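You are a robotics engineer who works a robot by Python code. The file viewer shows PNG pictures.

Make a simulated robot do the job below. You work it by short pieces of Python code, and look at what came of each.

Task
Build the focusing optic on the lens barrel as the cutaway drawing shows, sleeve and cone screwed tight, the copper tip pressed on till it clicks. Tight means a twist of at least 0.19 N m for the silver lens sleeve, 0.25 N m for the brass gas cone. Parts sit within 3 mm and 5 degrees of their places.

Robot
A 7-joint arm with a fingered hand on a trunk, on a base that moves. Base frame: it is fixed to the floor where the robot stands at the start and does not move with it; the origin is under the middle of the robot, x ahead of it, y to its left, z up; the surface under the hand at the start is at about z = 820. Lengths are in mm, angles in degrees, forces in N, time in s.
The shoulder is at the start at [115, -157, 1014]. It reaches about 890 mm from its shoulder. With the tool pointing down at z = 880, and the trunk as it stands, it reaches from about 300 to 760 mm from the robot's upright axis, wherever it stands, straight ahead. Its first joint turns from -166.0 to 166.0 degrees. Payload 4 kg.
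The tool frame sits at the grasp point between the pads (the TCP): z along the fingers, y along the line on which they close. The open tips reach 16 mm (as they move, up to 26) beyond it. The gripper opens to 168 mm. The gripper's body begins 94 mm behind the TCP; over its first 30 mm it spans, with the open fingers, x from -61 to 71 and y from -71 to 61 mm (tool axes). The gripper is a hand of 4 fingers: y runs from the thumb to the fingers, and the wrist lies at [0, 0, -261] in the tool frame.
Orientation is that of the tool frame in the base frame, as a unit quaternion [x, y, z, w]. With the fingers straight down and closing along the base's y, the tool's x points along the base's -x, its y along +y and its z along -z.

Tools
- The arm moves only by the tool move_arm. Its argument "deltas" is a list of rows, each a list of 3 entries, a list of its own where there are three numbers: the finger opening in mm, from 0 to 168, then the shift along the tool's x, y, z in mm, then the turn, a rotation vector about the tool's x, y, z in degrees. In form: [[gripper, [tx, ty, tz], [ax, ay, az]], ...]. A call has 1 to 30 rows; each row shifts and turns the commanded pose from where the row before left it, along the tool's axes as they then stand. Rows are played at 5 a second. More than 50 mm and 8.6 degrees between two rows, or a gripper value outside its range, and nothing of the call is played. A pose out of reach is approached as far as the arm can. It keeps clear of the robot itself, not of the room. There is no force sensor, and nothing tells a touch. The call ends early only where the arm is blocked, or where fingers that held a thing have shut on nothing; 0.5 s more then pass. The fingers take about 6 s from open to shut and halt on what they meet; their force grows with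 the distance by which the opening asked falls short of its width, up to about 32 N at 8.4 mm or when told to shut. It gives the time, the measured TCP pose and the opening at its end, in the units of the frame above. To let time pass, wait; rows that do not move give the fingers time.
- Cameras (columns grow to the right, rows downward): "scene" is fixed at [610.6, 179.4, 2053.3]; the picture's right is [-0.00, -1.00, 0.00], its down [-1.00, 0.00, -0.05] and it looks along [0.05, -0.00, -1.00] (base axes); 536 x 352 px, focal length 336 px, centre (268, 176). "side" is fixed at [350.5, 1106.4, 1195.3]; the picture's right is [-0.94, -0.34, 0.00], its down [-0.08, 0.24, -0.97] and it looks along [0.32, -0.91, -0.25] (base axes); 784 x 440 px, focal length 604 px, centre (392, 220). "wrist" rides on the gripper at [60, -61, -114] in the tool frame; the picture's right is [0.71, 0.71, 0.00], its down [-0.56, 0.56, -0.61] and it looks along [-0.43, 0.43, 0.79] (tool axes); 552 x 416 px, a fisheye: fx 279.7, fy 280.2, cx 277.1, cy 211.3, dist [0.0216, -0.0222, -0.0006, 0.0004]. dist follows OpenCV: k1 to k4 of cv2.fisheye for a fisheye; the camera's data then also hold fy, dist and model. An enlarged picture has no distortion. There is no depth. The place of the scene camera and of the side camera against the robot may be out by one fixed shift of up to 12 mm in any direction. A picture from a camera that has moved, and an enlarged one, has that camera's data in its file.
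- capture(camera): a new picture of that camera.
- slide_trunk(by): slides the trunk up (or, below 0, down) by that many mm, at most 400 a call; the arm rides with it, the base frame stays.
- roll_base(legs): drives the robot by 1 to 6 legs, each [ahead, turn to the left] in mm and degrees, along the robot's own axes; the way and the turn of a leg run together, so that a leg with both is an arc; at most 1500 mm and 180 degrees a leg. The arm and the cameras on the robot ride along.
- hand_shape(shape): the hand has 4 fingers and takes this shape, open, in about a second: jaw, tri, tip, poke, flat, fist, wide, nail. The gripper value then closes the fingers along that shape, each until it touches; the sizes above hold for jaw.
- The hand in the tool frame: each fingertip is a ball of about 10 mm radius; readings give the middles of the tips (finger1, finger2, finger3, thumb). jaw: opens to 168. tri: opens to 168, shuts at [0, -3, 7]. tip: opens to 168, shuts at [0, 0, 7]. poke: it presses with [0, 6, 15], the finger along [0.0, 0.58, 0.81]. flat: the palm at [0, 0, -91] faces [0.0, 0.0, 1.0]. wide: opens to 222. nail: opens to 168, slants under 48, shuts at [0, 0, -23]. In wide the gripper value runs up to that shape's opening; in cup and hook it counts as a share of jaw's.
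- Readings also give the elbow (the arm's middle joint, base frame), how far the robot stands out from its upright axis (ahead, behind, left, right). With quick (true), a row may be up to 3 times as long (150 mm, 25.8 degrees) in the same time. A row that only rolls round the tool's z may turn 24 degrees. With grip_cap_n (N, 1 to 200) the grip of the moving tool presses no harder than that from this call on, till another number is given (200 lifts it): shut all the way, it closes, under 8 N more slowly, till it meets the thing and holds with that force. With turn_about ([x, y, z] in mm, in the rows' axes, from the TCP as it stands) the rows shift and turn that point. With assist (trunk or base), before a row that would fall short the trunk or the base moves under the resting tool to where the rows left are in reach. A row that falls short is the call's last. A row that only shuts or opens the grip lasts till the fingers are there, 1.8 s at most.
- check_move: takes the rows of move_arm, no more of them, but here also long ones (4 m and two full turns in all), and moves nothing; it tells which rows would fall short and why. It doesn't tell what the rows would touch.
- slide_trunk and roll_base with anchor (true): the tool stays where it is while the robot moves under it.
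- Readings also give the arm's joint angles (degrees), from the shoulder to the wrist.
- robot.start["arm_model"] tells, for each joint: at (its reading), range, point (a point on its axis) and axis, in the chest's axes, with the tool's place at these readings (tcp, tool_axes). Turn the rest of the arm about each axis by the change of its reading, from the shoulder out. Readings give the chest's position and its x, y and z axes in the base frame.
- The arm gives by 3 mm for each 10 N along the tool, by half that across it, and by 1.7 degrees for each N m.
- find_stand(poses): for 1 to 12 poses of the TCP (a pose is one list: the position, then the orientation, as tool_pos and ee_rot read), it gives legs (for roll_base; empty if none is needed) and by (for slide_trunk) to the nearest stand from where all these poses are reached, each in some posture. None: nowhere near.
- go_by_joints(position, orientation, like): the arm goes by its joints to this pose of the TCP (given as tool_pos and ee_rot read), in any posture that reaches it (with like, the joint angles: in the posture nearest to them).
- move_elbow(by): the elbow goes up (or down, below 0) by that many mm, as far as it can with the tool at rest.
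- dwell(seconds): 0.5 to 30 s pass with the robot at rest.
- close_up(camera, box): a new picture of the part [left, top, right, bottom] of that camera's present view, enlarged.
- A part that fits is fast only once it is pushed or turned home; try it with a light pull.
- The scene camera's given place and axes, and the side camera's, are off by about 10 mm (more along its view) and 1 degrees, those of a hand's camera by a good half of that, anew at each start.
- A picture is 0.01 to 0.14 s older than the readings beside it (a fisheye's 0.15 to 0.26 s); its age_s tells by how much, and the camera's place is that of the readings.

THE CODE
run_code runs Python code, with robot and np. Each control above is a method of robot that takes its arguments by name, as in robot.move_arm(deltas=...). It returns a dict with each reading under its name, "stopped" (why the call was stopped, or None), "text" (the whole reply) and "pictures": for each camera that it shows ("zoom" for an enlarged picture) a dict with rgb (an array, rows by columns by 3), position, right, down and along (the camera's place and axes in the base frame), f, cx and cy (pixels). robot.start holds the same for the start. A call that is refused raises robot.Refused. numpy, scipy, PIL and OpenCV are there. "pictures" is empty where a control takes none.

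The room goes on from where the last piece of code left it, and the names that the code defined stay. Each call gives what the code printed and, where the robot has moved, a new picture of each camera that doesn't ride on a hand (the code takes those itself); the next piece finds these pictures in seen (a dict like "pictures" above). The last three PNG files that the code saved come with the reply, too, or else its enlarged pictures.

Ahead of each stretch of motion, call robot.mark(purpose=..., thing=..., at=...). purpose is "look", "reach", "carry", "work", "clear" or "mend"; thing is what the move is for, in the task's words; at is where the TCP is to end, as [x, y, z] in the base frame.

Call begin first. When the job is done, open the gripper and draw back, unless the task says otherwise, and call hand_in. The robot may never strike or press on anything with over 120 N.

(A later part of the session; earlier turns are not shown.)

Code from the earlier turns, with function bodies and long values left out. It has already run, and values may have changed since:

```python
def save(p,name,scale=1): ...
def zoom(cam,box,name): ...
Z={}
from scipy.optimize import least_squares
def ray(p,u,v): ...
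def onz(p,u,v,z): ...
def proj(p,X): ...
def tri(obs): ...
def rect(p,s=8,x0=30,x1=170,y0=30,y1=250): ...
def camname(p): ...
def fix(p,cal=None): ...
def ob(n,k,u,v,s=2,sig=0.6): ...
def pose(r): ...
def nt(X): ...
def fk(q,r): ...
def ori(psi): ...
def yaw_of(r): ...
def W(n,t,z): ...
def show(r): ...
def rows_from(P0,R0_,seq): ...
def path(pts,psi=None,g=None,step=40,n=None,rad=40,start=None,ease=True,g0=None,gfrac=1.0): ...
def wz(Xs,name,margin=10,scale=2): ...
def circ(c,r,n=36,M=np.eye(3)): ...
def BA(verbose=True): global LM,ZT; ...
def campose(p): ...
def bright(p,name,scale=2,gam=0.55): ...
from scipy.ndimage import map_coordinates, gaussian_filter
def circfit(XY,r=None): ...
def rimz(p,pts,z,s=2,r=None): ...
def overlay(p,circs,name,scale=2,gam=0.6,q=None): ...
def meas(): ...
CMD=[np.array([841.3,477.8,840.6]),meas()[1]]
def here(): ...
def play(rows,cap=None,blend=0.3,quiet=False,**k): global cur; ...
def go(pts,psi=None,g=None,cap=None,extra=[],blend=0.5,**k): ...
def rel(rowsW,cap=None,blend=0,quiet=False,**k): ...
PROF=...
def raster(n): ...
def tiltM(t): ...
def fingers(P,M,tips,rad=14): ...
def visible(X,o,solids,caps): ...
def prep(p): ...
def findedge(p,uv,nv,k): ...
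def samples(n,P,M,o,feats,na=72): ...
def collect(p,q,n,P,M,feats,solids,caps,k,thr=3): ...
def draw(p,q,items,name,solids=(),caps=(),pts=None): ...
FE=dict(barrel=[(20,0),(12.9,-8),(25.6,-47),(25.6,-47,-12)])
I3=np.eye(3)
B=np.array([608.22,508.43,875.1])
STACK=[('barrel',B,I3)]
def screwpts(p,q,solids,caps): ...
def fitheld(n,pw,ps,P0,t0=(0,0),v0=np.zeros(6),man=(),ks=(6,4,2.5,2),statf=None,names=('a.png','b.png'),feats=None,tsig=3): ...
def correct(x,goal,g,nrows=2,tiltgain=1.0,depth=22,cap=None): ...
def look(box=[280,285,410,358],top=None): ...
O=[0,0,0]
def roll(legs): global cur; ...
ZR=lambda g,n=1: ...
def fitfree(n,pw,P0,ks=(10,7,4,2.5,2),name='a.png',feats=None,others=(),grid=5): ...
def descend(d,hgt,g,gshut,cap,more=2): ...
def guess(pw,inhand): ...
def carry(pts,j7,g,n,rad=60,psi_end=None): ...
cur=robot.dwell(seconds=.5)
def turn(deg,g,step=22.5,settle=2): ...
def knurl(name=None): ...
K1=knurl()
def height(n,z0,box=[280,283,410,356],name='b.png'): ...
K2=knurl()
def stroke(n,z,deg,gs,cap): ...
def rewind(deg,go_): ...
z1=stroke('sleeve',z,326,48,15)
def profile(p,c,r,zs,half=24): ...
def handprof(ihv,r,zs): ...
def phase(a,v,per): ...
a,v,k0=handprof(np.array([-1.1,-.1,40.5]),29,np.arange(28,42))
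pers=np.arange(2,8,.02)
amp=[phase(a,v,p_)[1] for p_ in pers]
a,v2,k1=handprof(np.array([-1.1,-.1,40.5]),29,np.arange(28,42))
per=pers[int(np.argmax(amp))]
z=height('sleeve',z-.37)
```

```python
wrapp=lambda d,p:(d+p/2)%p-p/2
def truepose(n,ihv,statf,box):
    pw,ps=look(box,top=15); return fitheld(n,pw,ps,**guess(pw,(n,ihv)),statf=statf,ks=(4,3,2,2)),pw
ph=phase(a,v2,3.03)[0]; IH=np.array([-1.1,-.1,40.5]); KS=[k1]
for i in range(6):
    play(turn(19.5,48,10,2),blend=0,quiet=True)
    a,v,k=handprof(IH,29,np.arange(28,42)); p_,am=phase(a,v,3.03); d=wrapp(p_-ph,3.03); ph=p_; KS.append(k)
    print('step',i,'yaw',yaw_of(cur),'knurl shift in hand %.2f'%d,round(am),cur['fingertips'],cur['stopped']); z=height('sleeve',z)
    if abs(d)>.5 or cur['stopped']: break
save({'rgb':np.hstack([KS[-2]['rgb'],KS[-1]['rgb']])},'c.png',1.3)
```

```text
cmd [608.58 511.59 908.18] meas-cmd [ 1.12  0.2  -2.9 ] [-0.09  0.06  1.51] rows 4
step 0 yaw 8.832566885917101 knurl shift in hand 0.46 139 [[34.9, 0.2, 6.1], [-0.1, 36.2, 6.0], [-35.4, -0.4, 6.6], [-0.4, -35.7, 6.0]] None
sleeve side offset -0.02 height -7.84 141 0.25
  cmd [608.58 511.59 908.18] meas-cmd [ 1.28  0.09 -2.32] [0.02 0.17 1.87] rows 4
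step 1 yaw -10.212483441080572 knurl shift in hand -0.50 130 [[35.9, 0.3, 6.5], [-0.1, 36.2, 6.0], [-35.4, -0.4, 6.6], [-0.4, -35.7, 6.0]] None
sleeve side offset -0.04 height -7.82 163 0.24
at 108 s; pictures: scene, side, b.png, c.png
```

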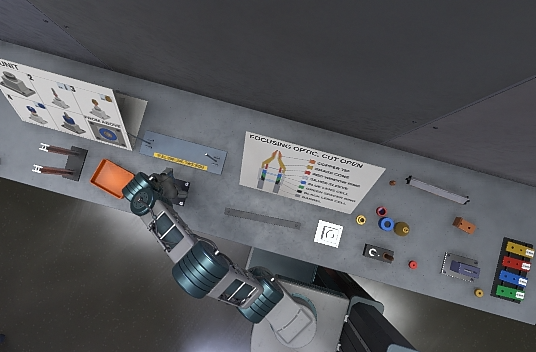

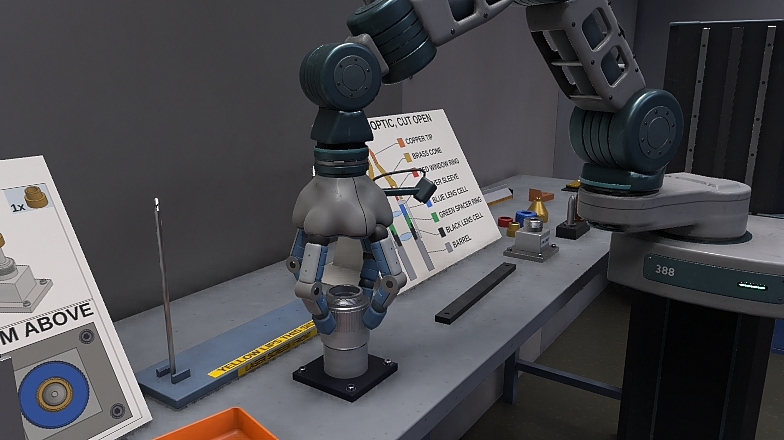

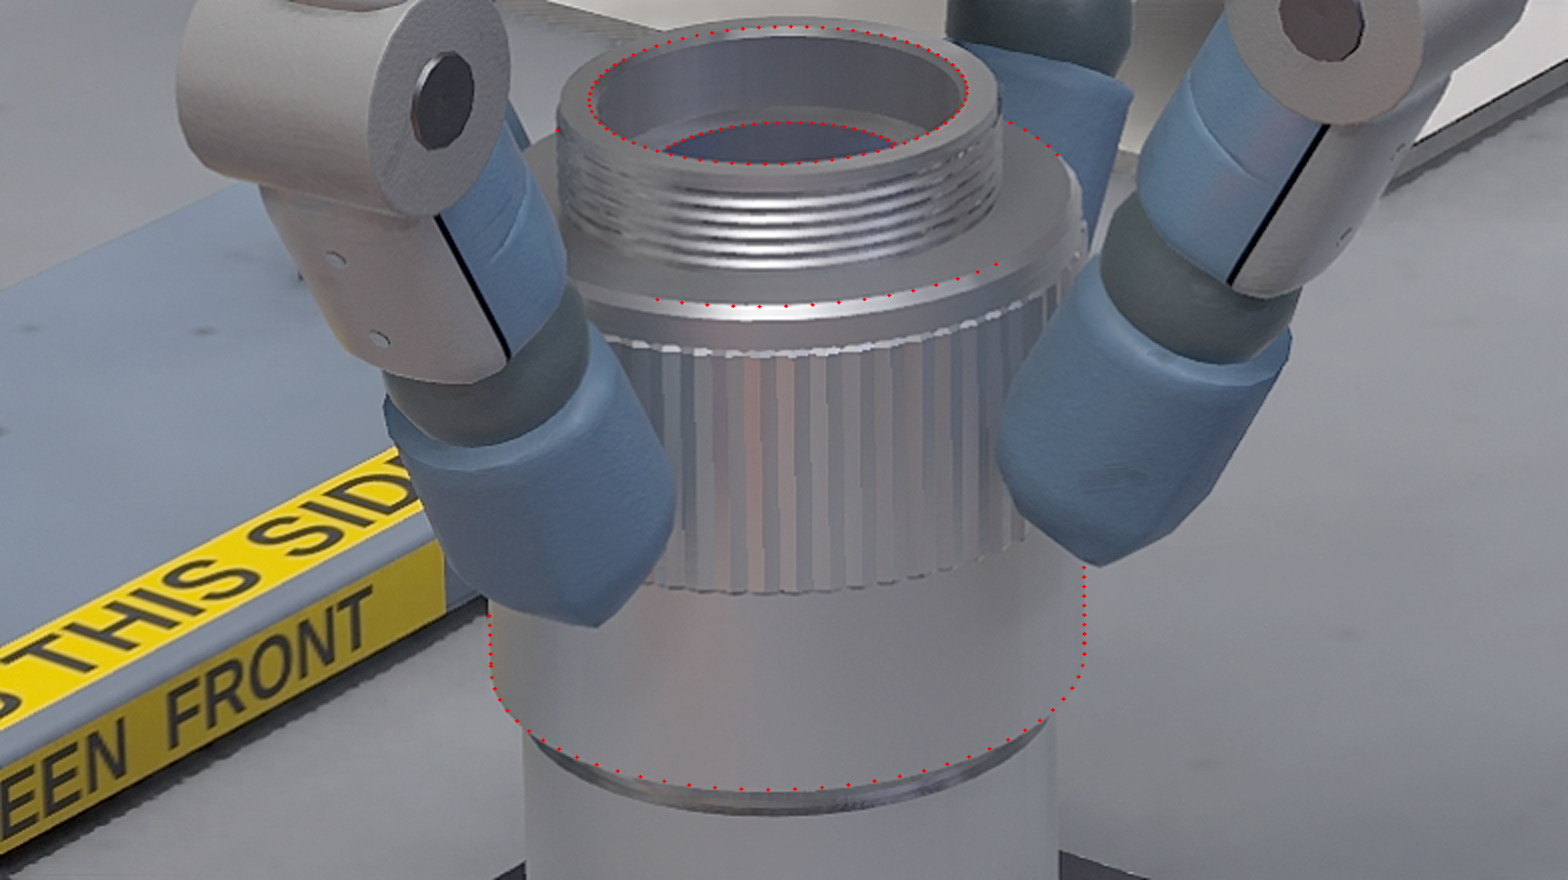

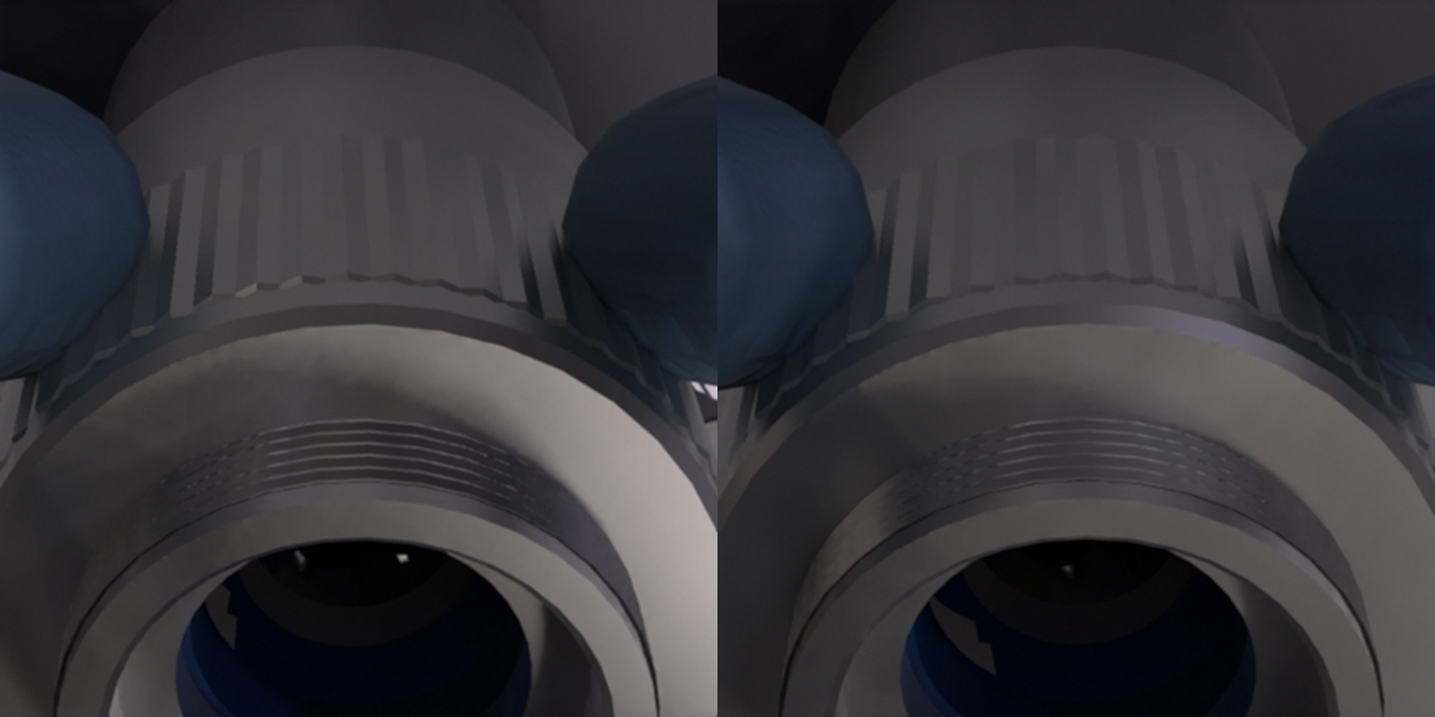

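```python
robot.mark(purpose='clear',thing='silver lens sleeve',at=[609,511,960])
h=rel([[70,O],[70,[0,0,5]],[70,[0,0,14]],[70,[0,0,18]],[70,[0,0,15]]],blend=.6)
zs=height('sleeve',-7.85); STACK.append(('sleeve',B+[0,0,zs],I3))
RR=LM['red']; NU=LM['nut']; away=(RR-NU)*[1,1,0]; print(np.linalg.norm(away),np.degrees(np.arctan2(away[1],away[0]))); away/=np.linalg.norm(away)
q=fix(Z['sq']); print('nut dia',(807-568)/2/q['f']*((NU-q['position'])@q['along']))
Tg=RR+4*away
robot.mark(purpose='reach',thing='red window ring',at=[Tg[0],Tg[1],838])
rows=path([W(505,330,1005),W(515,30,985),[Tg[0],Tg[1],925],[Tg[0],Tg[1],885]],psi=-27,g=48,start=here(),step=44,rad=70)
c=robot.check_move(deltas=rows+[[48,[0,0,47],O]])['text']; print(c)
if c.startswith('every'):
    h=play(rows+ZR(48,2),blend=.5)
    FE['red']=[(16.8,17.2),(12.9,18),(16.8,1),(16.8,1,17.2)]
    PROF['nut']=[(11,0),(23,0),(23,30),(22,31.2),(11,31.2)]; FE['nut']=[(22.5,30.6),(11,31.2)]
    R0_=np.r_[RR[:2],ZT]; N0=np.r_[NU[:2],ZT]
    pw=wz(np.vstack([circ(RR,28),circ(N0,28)]),None)
    xr,dr=fitfree('red',pw,R0_,others=[('nut',N0,I3)])
    xn,dn=fitfree('nut',pw,N0,name='c.png')
```

```text
t 109.6 pos [608.9 512.1 958. ] nt [455.61 652.25] yaw -12.17 tilt [-0.22  0.14] w 70.2 stopped None
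  q [30.5, -2.4, 27.0, 88.7, -0.6, 64.4, -31.0] tips [[45.5, -0.2, 7.6], [0.0, 45.4, 7.6], [-44.0, 0.2, 6.5], [-0.2, -45.4, 7.3]] base [185.7, 31.2, 74.5] chest [182.4, 30.9, 1093.4]
  cmd [608.58 511.59 960.18] meas-cmd [ 1.06  0.23 -1.92] [ 0.04  0.05 -0.01] rows 5
sleeve side offset -0.04 height -7.81 218 0.25
46.42755186893536 17.91183806117341
nut dia 49.35913609561406
every row is in reach
fingertips at the last pose, as now bent (base frame): [[506.0, -220.0, 832.0], [566.0, -201.0, 832.0], [585.0, -261.0, 832.0], [525.0, -281.0, 832.0]]
t 114.3 pos [ 544.2 -239.   885.4] nt [587.51 -90.01] yaw -26.82 tilt [ 0.2  -0.16] w 48.5 stopped None
  q [113.4, 6.8, 13.6, 125.8, -0.1, 40.4, -108.9] tips [[33.1, -0.7, 5.9], [0.2, 33.0, 7.5], [-33.5, 0.0, 7.7], [-0.8, -33.0, 5.3]] base [185.7, 31.2, 74.5] chest [182.0, 30.7, 1093.8]
  cmd [ 545.61 -240.4   885.  ] meas-cmd [-1.22  1.13  0.57] [-0.14 -0.13  0.15] rows 23
part [ 543.37 -241.56  817.88] d [ 1.57  0.06 -0.31] n 160 med 0.29 part-tool [ -1.2   -2.03 -67.86]
part [ 499.09 -255.58  818.22] d [1.46 0.32 0.03] n 98 med 0.2 part-tool [-45.49 -16.05 -67.52]
at 114 s; pictures: scene, side, b.png, a.png, c.png
```

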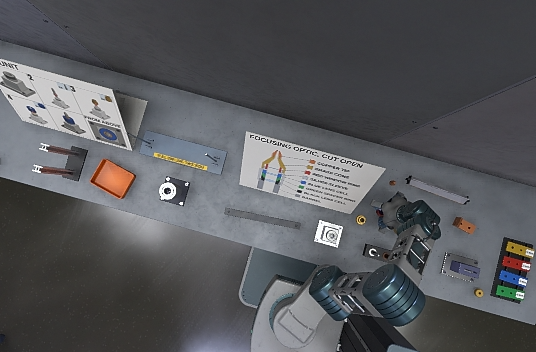

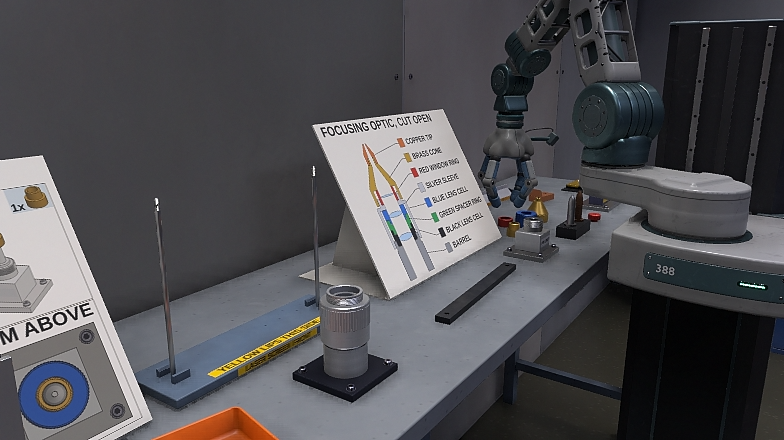

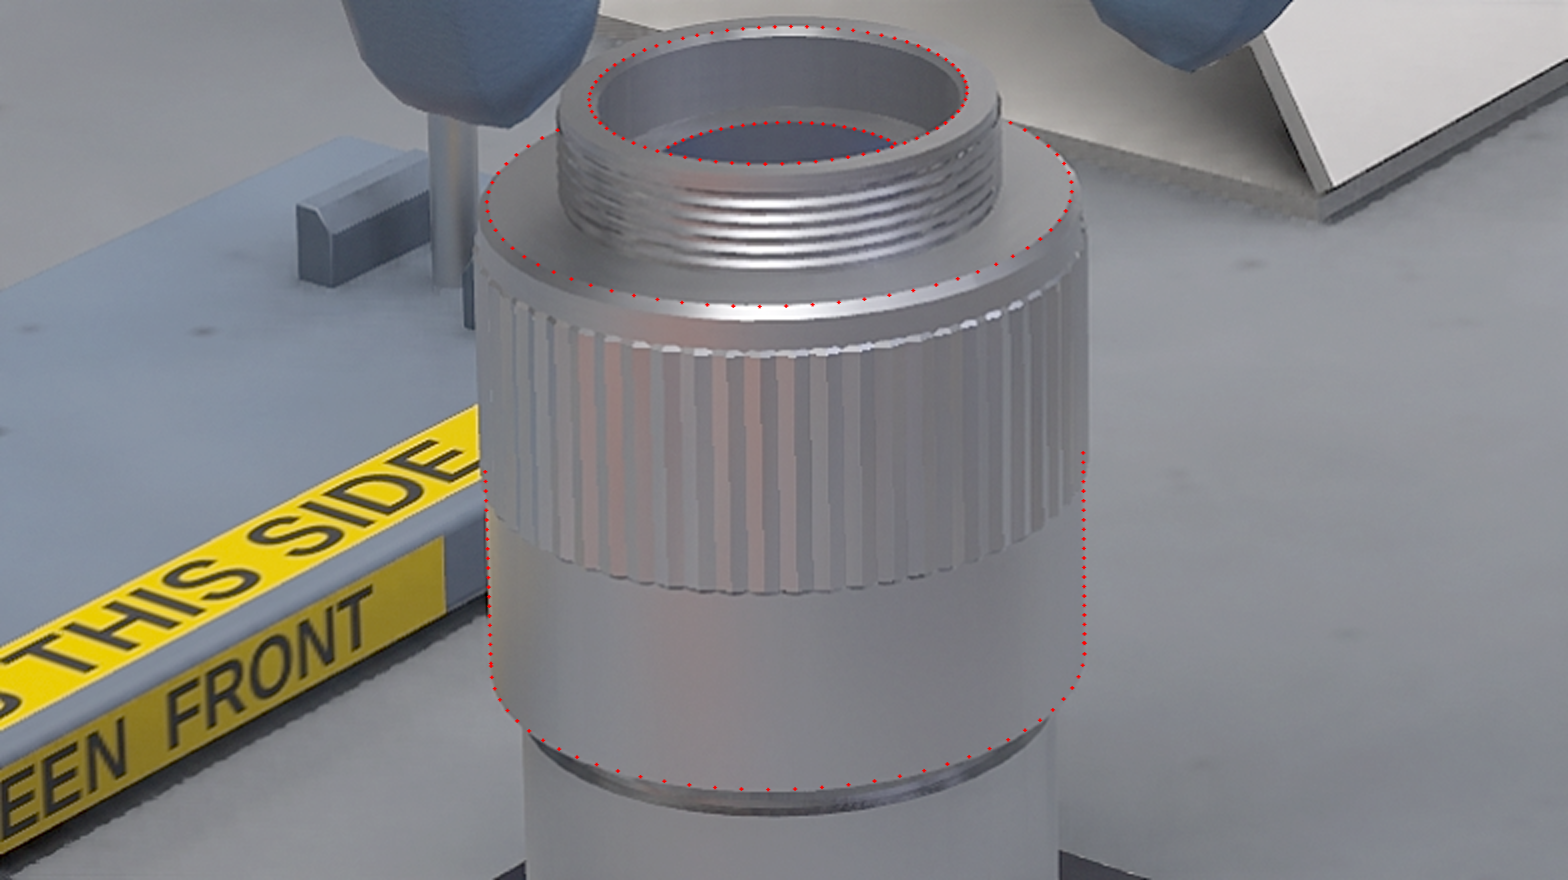

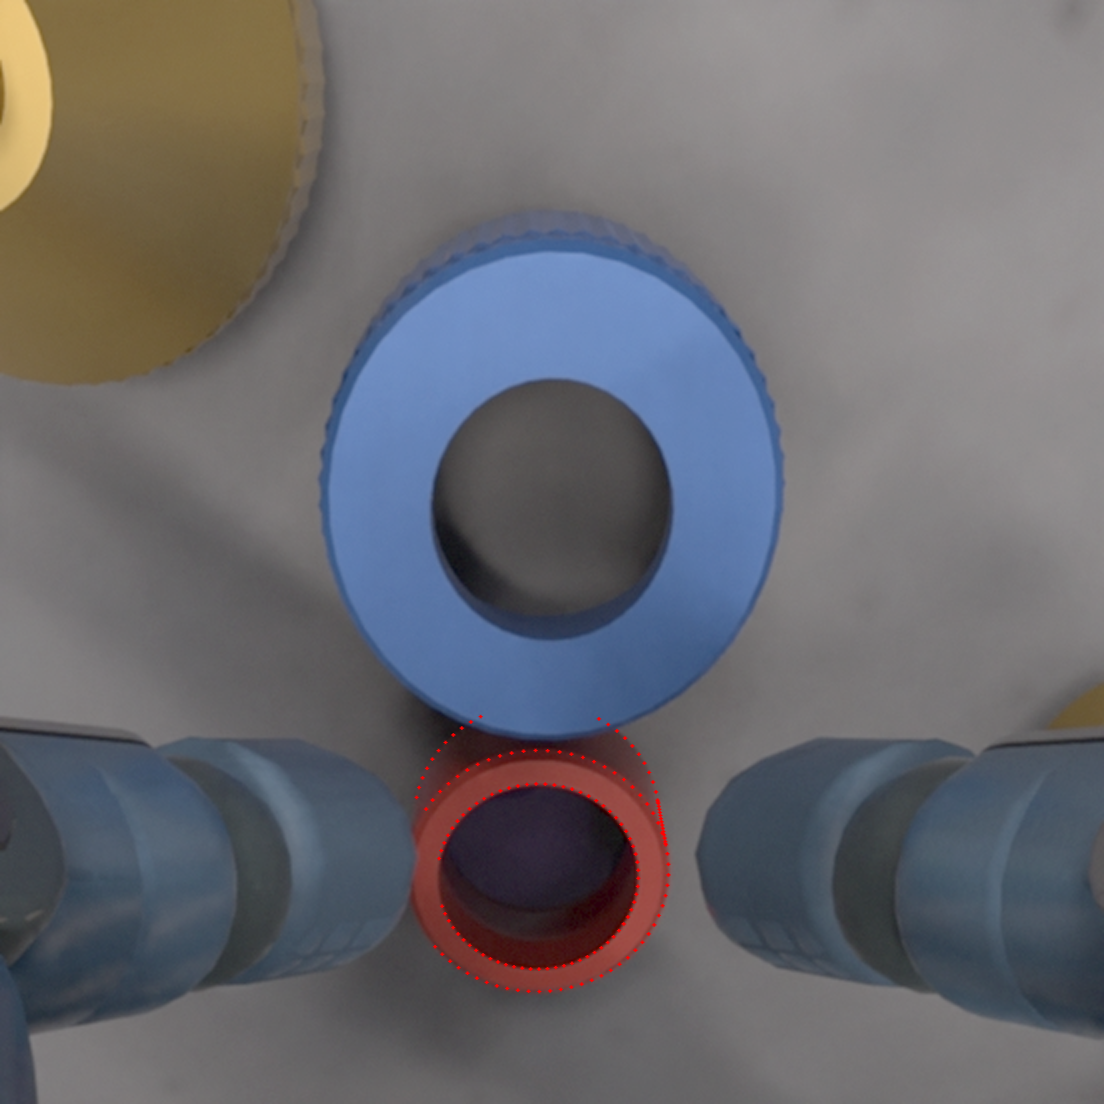

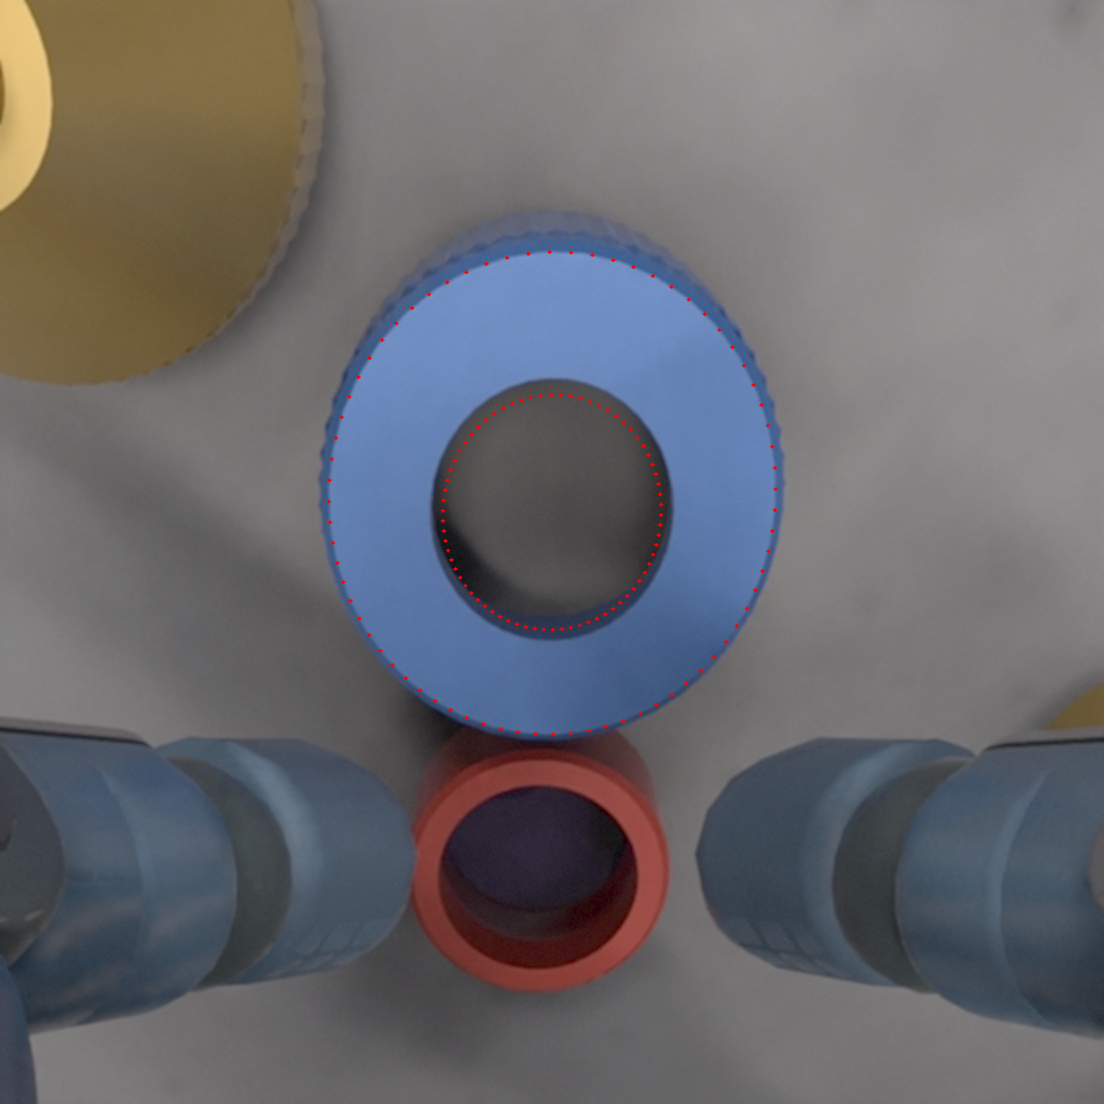

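```python
h=descend(dr+4.5*away,21.3,48,None,None)
pw=wz(np.vstack([circ(RR,30),circ(N0+[0,0,20],28)]),None)
xr2,dr2=fitfree('red',pw,xr,others=[('nut',xn,I3)])
FE['nut']=[(22.4,31),(12.1,31.2)]
xn2,dn2=fitfree('nut',pw,xn,name='c.png'); print(xr2-xn2,xr-xn)
bright(zoom('side',[465,180,565,240],'b.png'),'b.png')
```

```text
t 115.9 pos [ 549.1 -239.1  840.3] nt [592.27 -88.84] yaw -26.82 tilt [ 0.31 -0.19] w 48.5 stopped None
  q [113.0, 7.0, 21.8, 126.1, -0.1, 31.8, -108.7] tips [[33.1, -0.7, 5.9], [0.2, 33.0, 7.5], [-33.5, 0.0, 7.7], [-0.8, -33.0, 5.3]] base [185.7, 31.2, 74.5] chest [182.2, 30.6, 1093.8]
  cmd [ 547.63 -240.03  838.72] meas-cmd [ 0.78 -0.01  1.39] [-0.08 -0.22  0.13] rows 6
part [ 543.41 -241.91  816.89] d [ 0.04 -0.35 -0.99] n 152 med 0.44 part-tool [ -4.31  -0.93 -23.03]
part [ 498.7  -256.34  817.81] d [-0.38 -0.76 -0.41] n 140 med 0.26 part-tool [-49.02 -15.36 -22.1 ]
[44.71 14.43 -0.93] [44.29 14.02 -0.35]
at 116 s; pictures: scene, side, a.png, c.png, b.png
```

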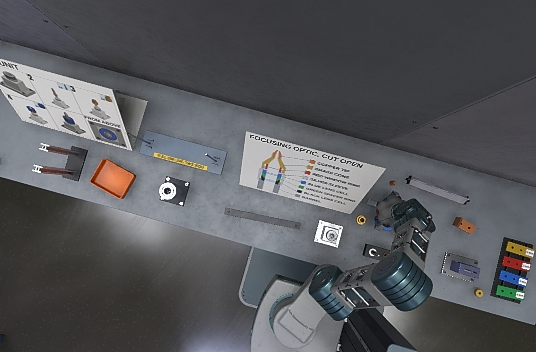

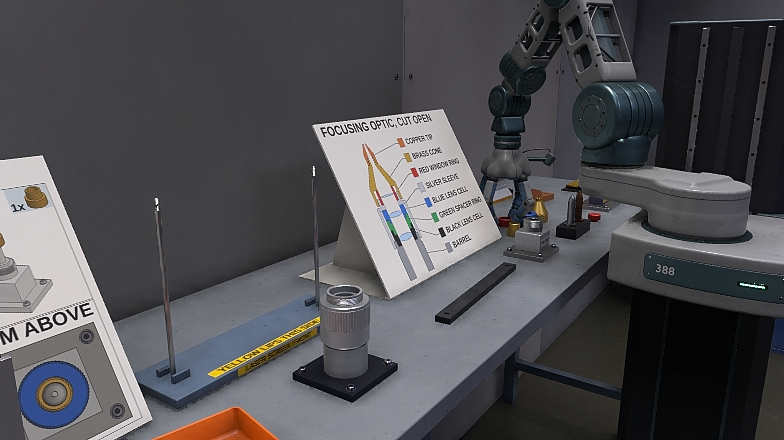

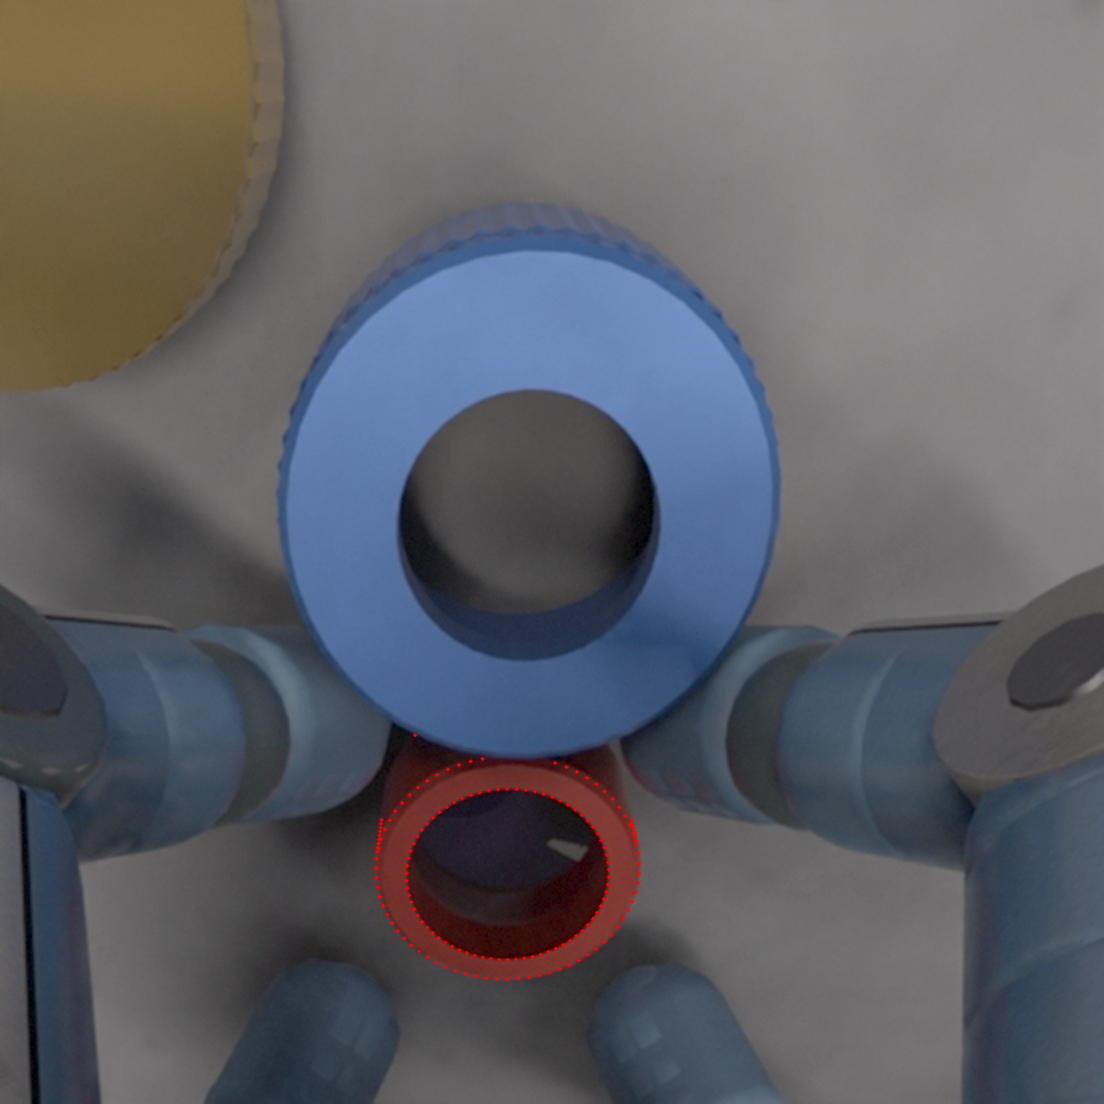

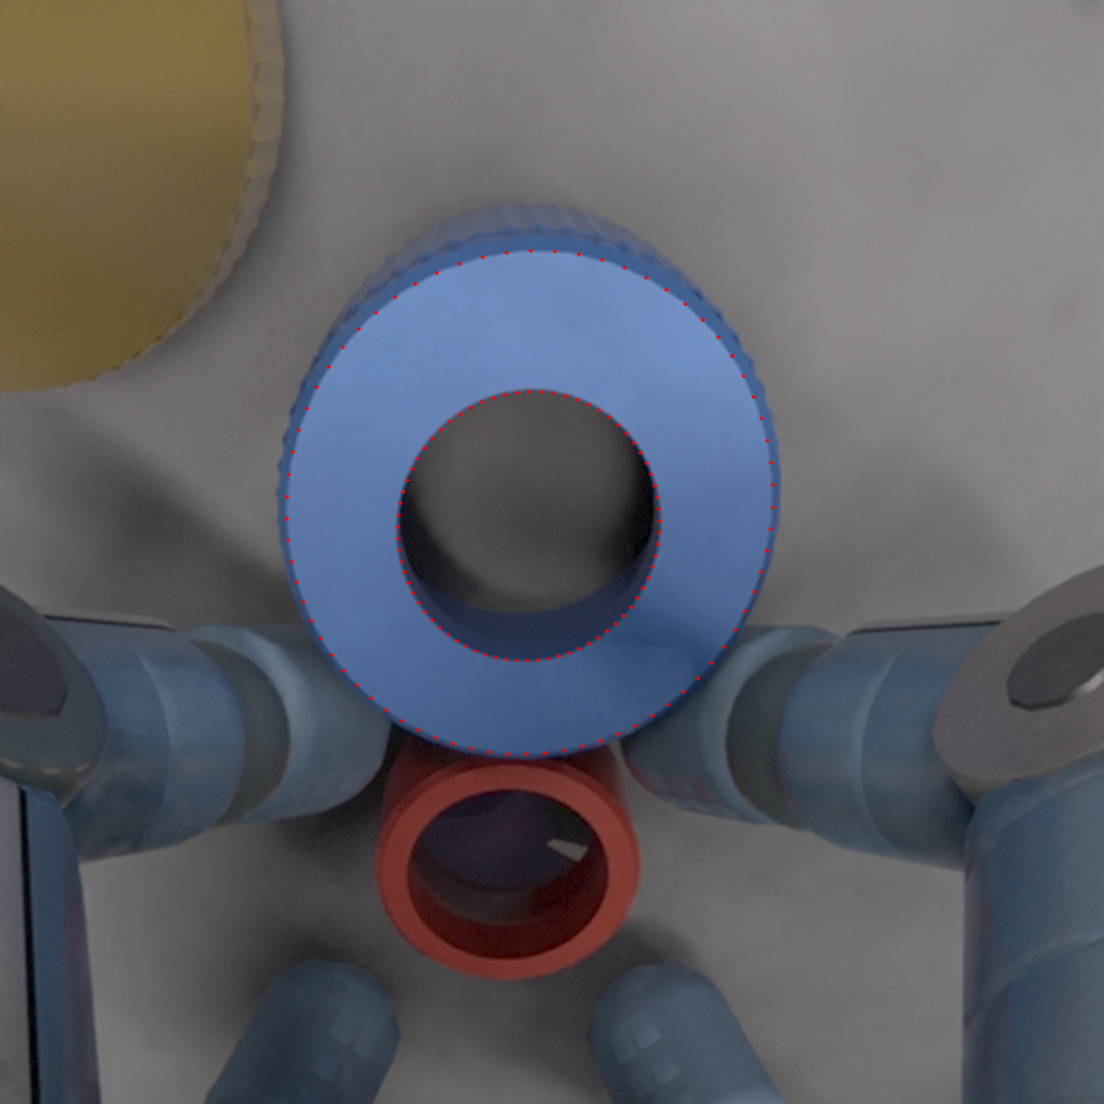

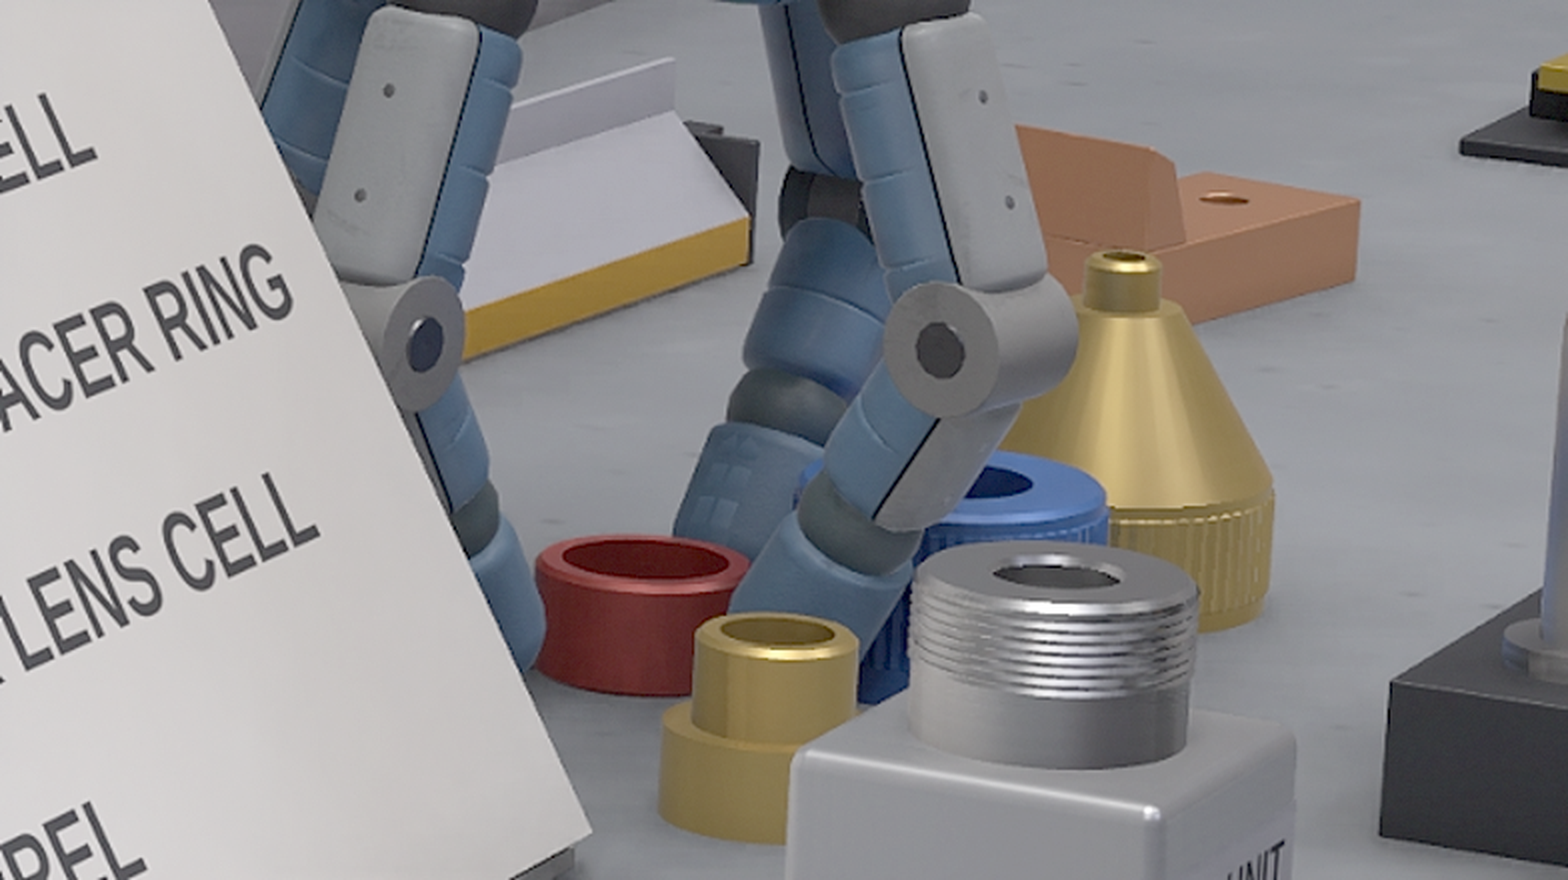

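```python
h=rel([[44,[0,0,-1.3]],[24,O],[24,O],[24,O]],cap=10)
pw=wz(np.vstack([circ(RR+3*away,30),circ(R0_,24)]),None)
xr3,dr3=fitfree('red',pw,xr2+2*away,others=[('nut',xn,I3)])
bright(zoom('side',[465,180,565,240],'b.png'),'b.png')
```

```text
t 117.4 pos [ 547.4 -242.1  840.1] nt [591.41 -92.17] yaw -26.82 tilt [ 0.31 -0.19] w 35.5 stopped None
  q [113.0, 7.0, 22.0, 126.1, -0.1, 31.6, -108.7] tips [[24.1, -0.3, 5.5], [-0.1, 23.6, 5.3], [-23.4, -0.2, 6.0], [0.2, -24.4, 4.3]] base [185.7, 31.2, 74.5] chest [182.2, 30.6, 1093.8]
  cmd [ 547.63 -240.03  837.42] meas-cmd [-0.25 -0.9   2.39] [-0.12 -0.17  0.07] rows 4
part [ 547.87 -240.76  817.91] d [2.55 0.54 1.02] n 58 med 0.21 part-tool [  0.5   -0.99 -21.62]
at 117 s; pictures: scene, side, a.png, b.png
```

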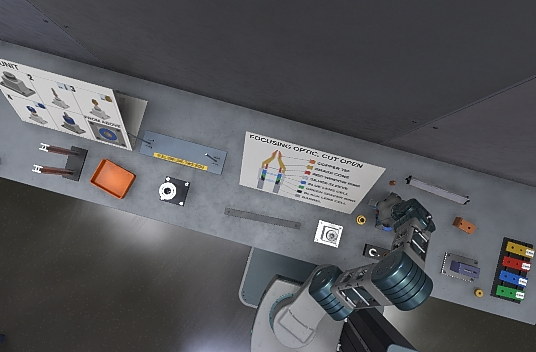

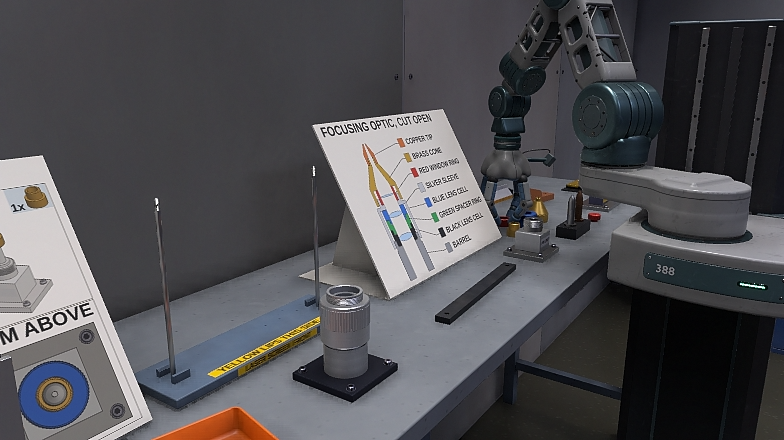

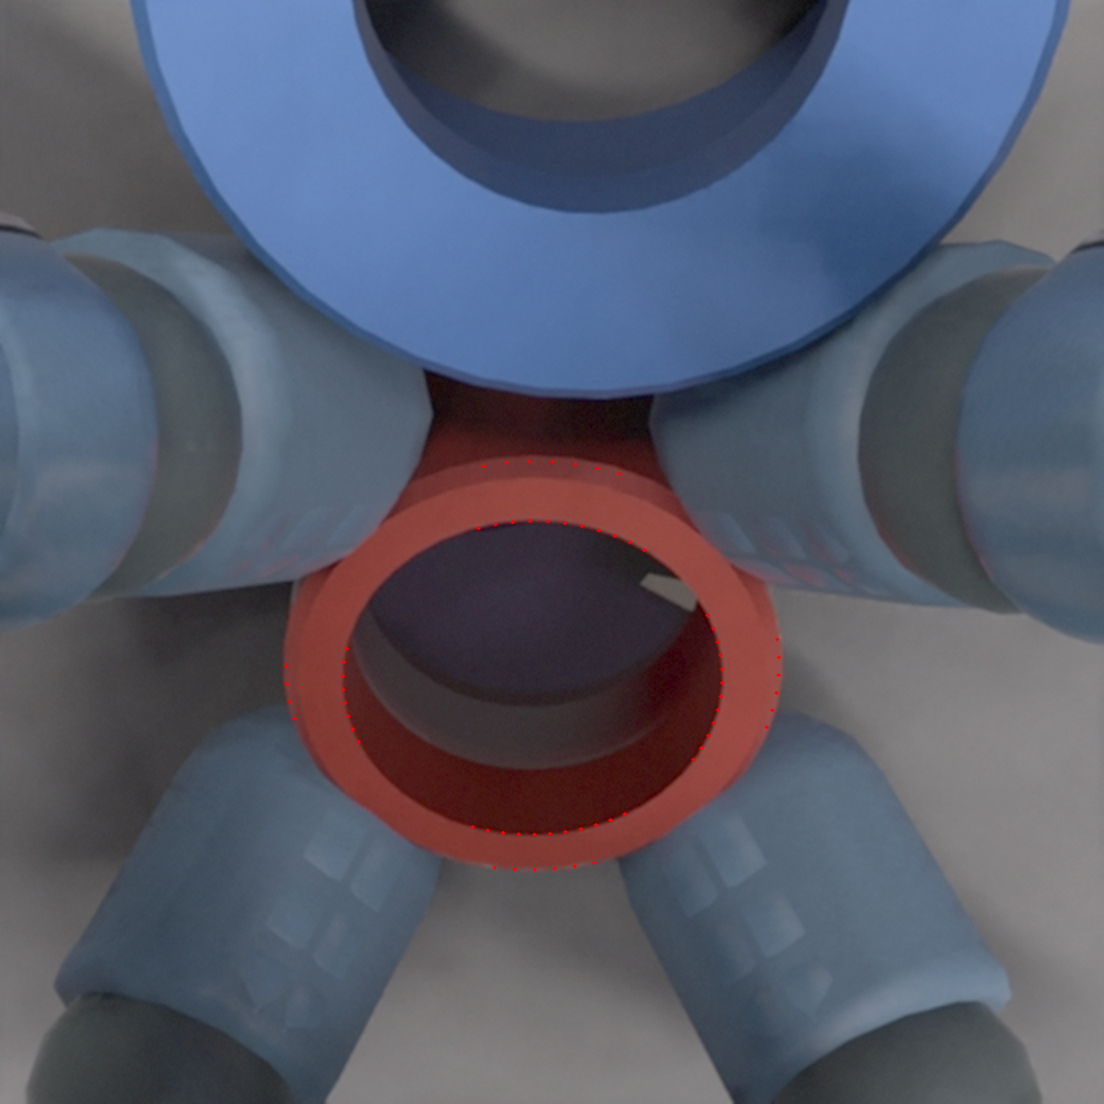

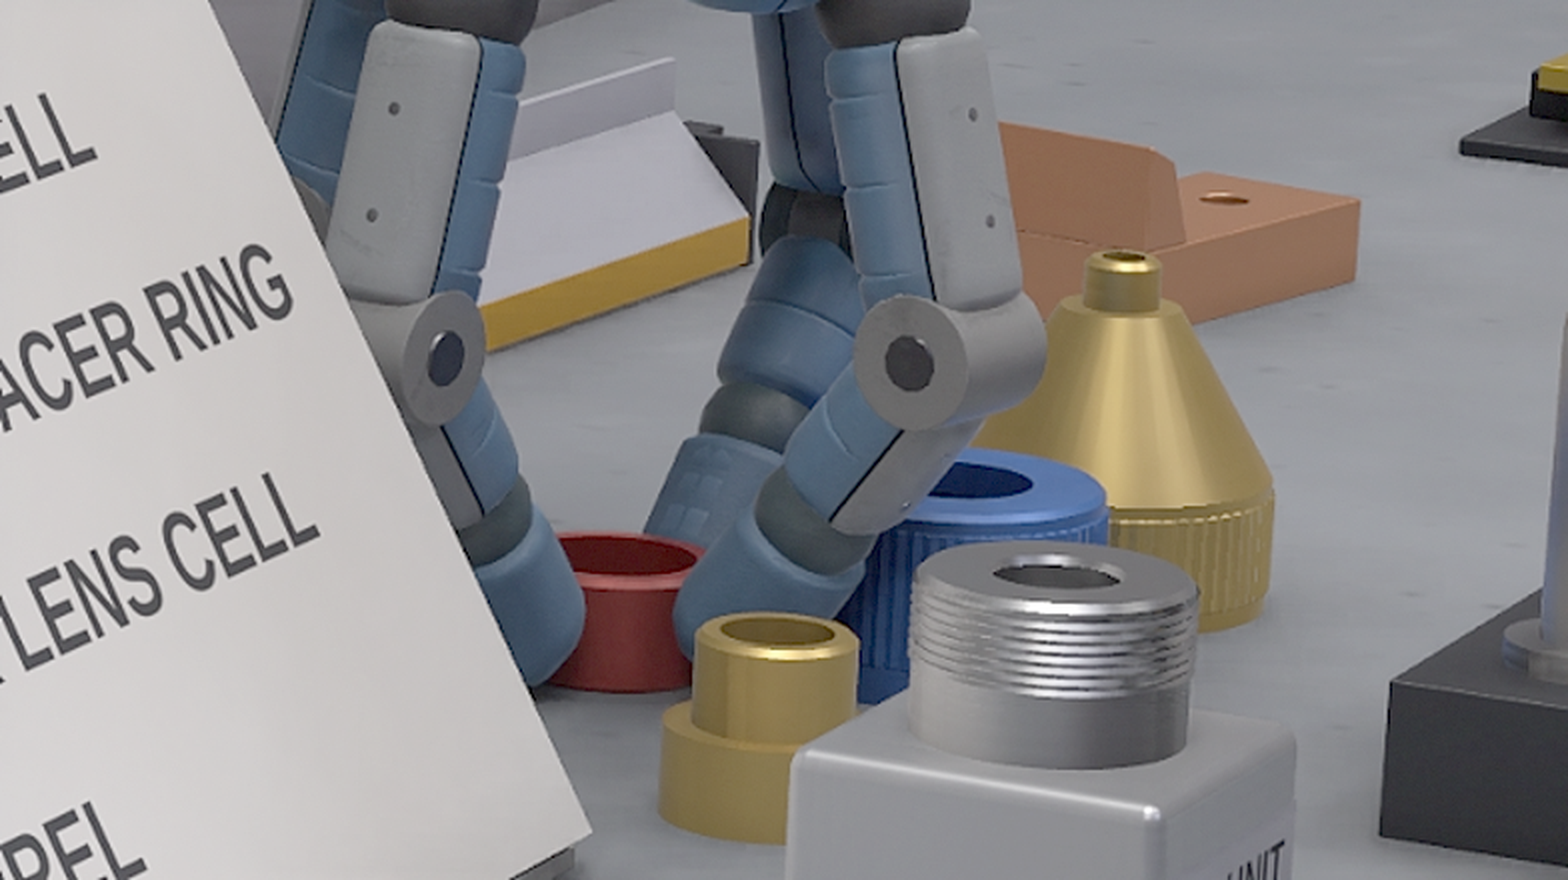

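```python
robot.mark(purpose='carry',thing='red window ring',at=[B[0],B[1],939])
P=CMD[0]+3*away; A=np.array([609.2,511.4,0]); ih=('red',ori(-27).inv().apply(dr3))
h=go([[P[0],P[1],930],W(515,30,990),W(505,330,1005),[A[0],A[1],990],[A[0],A[1],953]],psi=-63,g=24,step=42,rad=70,extra=ZR(24,2))
pw,ps=look([280,245,410,318])
SF={'barrel':[(25.9,-47)],'sleeve':[(28.7,0),(27.8,48)]}
x=fitheld('red',pw,ps,**guess(pw,ih),statf=SF,ks=(5,4,3,2,2))
```

```text
t 122.9 pos [613.3 509.7 951.7] nt [460.48 651.07] yaw -63.09 tilt [ 0.2  -0.12] w 34.6 stopped None
  q [25.2, 5.0, 27.6, 89.1, 0.3, 63.4, 17.0] tips [[24.1, -0.3, 5.5], [-0.1, 23.6, 5.3], [-23.0, 0.4, 6.4], [-0.7, -24.9, 5.6]] base [185.7, 31.2, 74.5] chest [182.1, 30.8, 1093.5]
  cmd [609.2 511.4 953. ] meas-cmd [ 3.64 -2.24 -1.66] [-0.1  -0.11 -0.08] rows 25
screws seen 2 shift [-2.1 -2.4  1. ]
  w part [(0, 23, 0.51), (1, 47, 0.26), (2, 9, 0.46)]
  s part [(0, 5, 0.99), (1, 2, 0.67), (2, 26, 0.27), (3, 8, 0.37)]
  w barrel [(0, 21, 0.02)]
  w sleeve [(0, 29, 0.25), (1, 19, 0.26)]
  screws [array([-0.02, -0.28]), array([ 0.19, -0.2 ])]
view [-2.38 -0.22 -2.26 -0.05 -0.1  -0.02] 
part-B [ 1.33 -2.5  56.51] tilt [-0.3  -1.16] sd [0.09 0.17 0.09 0.25 0.43] 
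tool-B [ 1.94 -1.85 77.62] tool lean [-0.04  0.17] in hand [-0.24 -0.83 21.1 ]
at 123 s; pictures: scene, side, a.png, b.png
```

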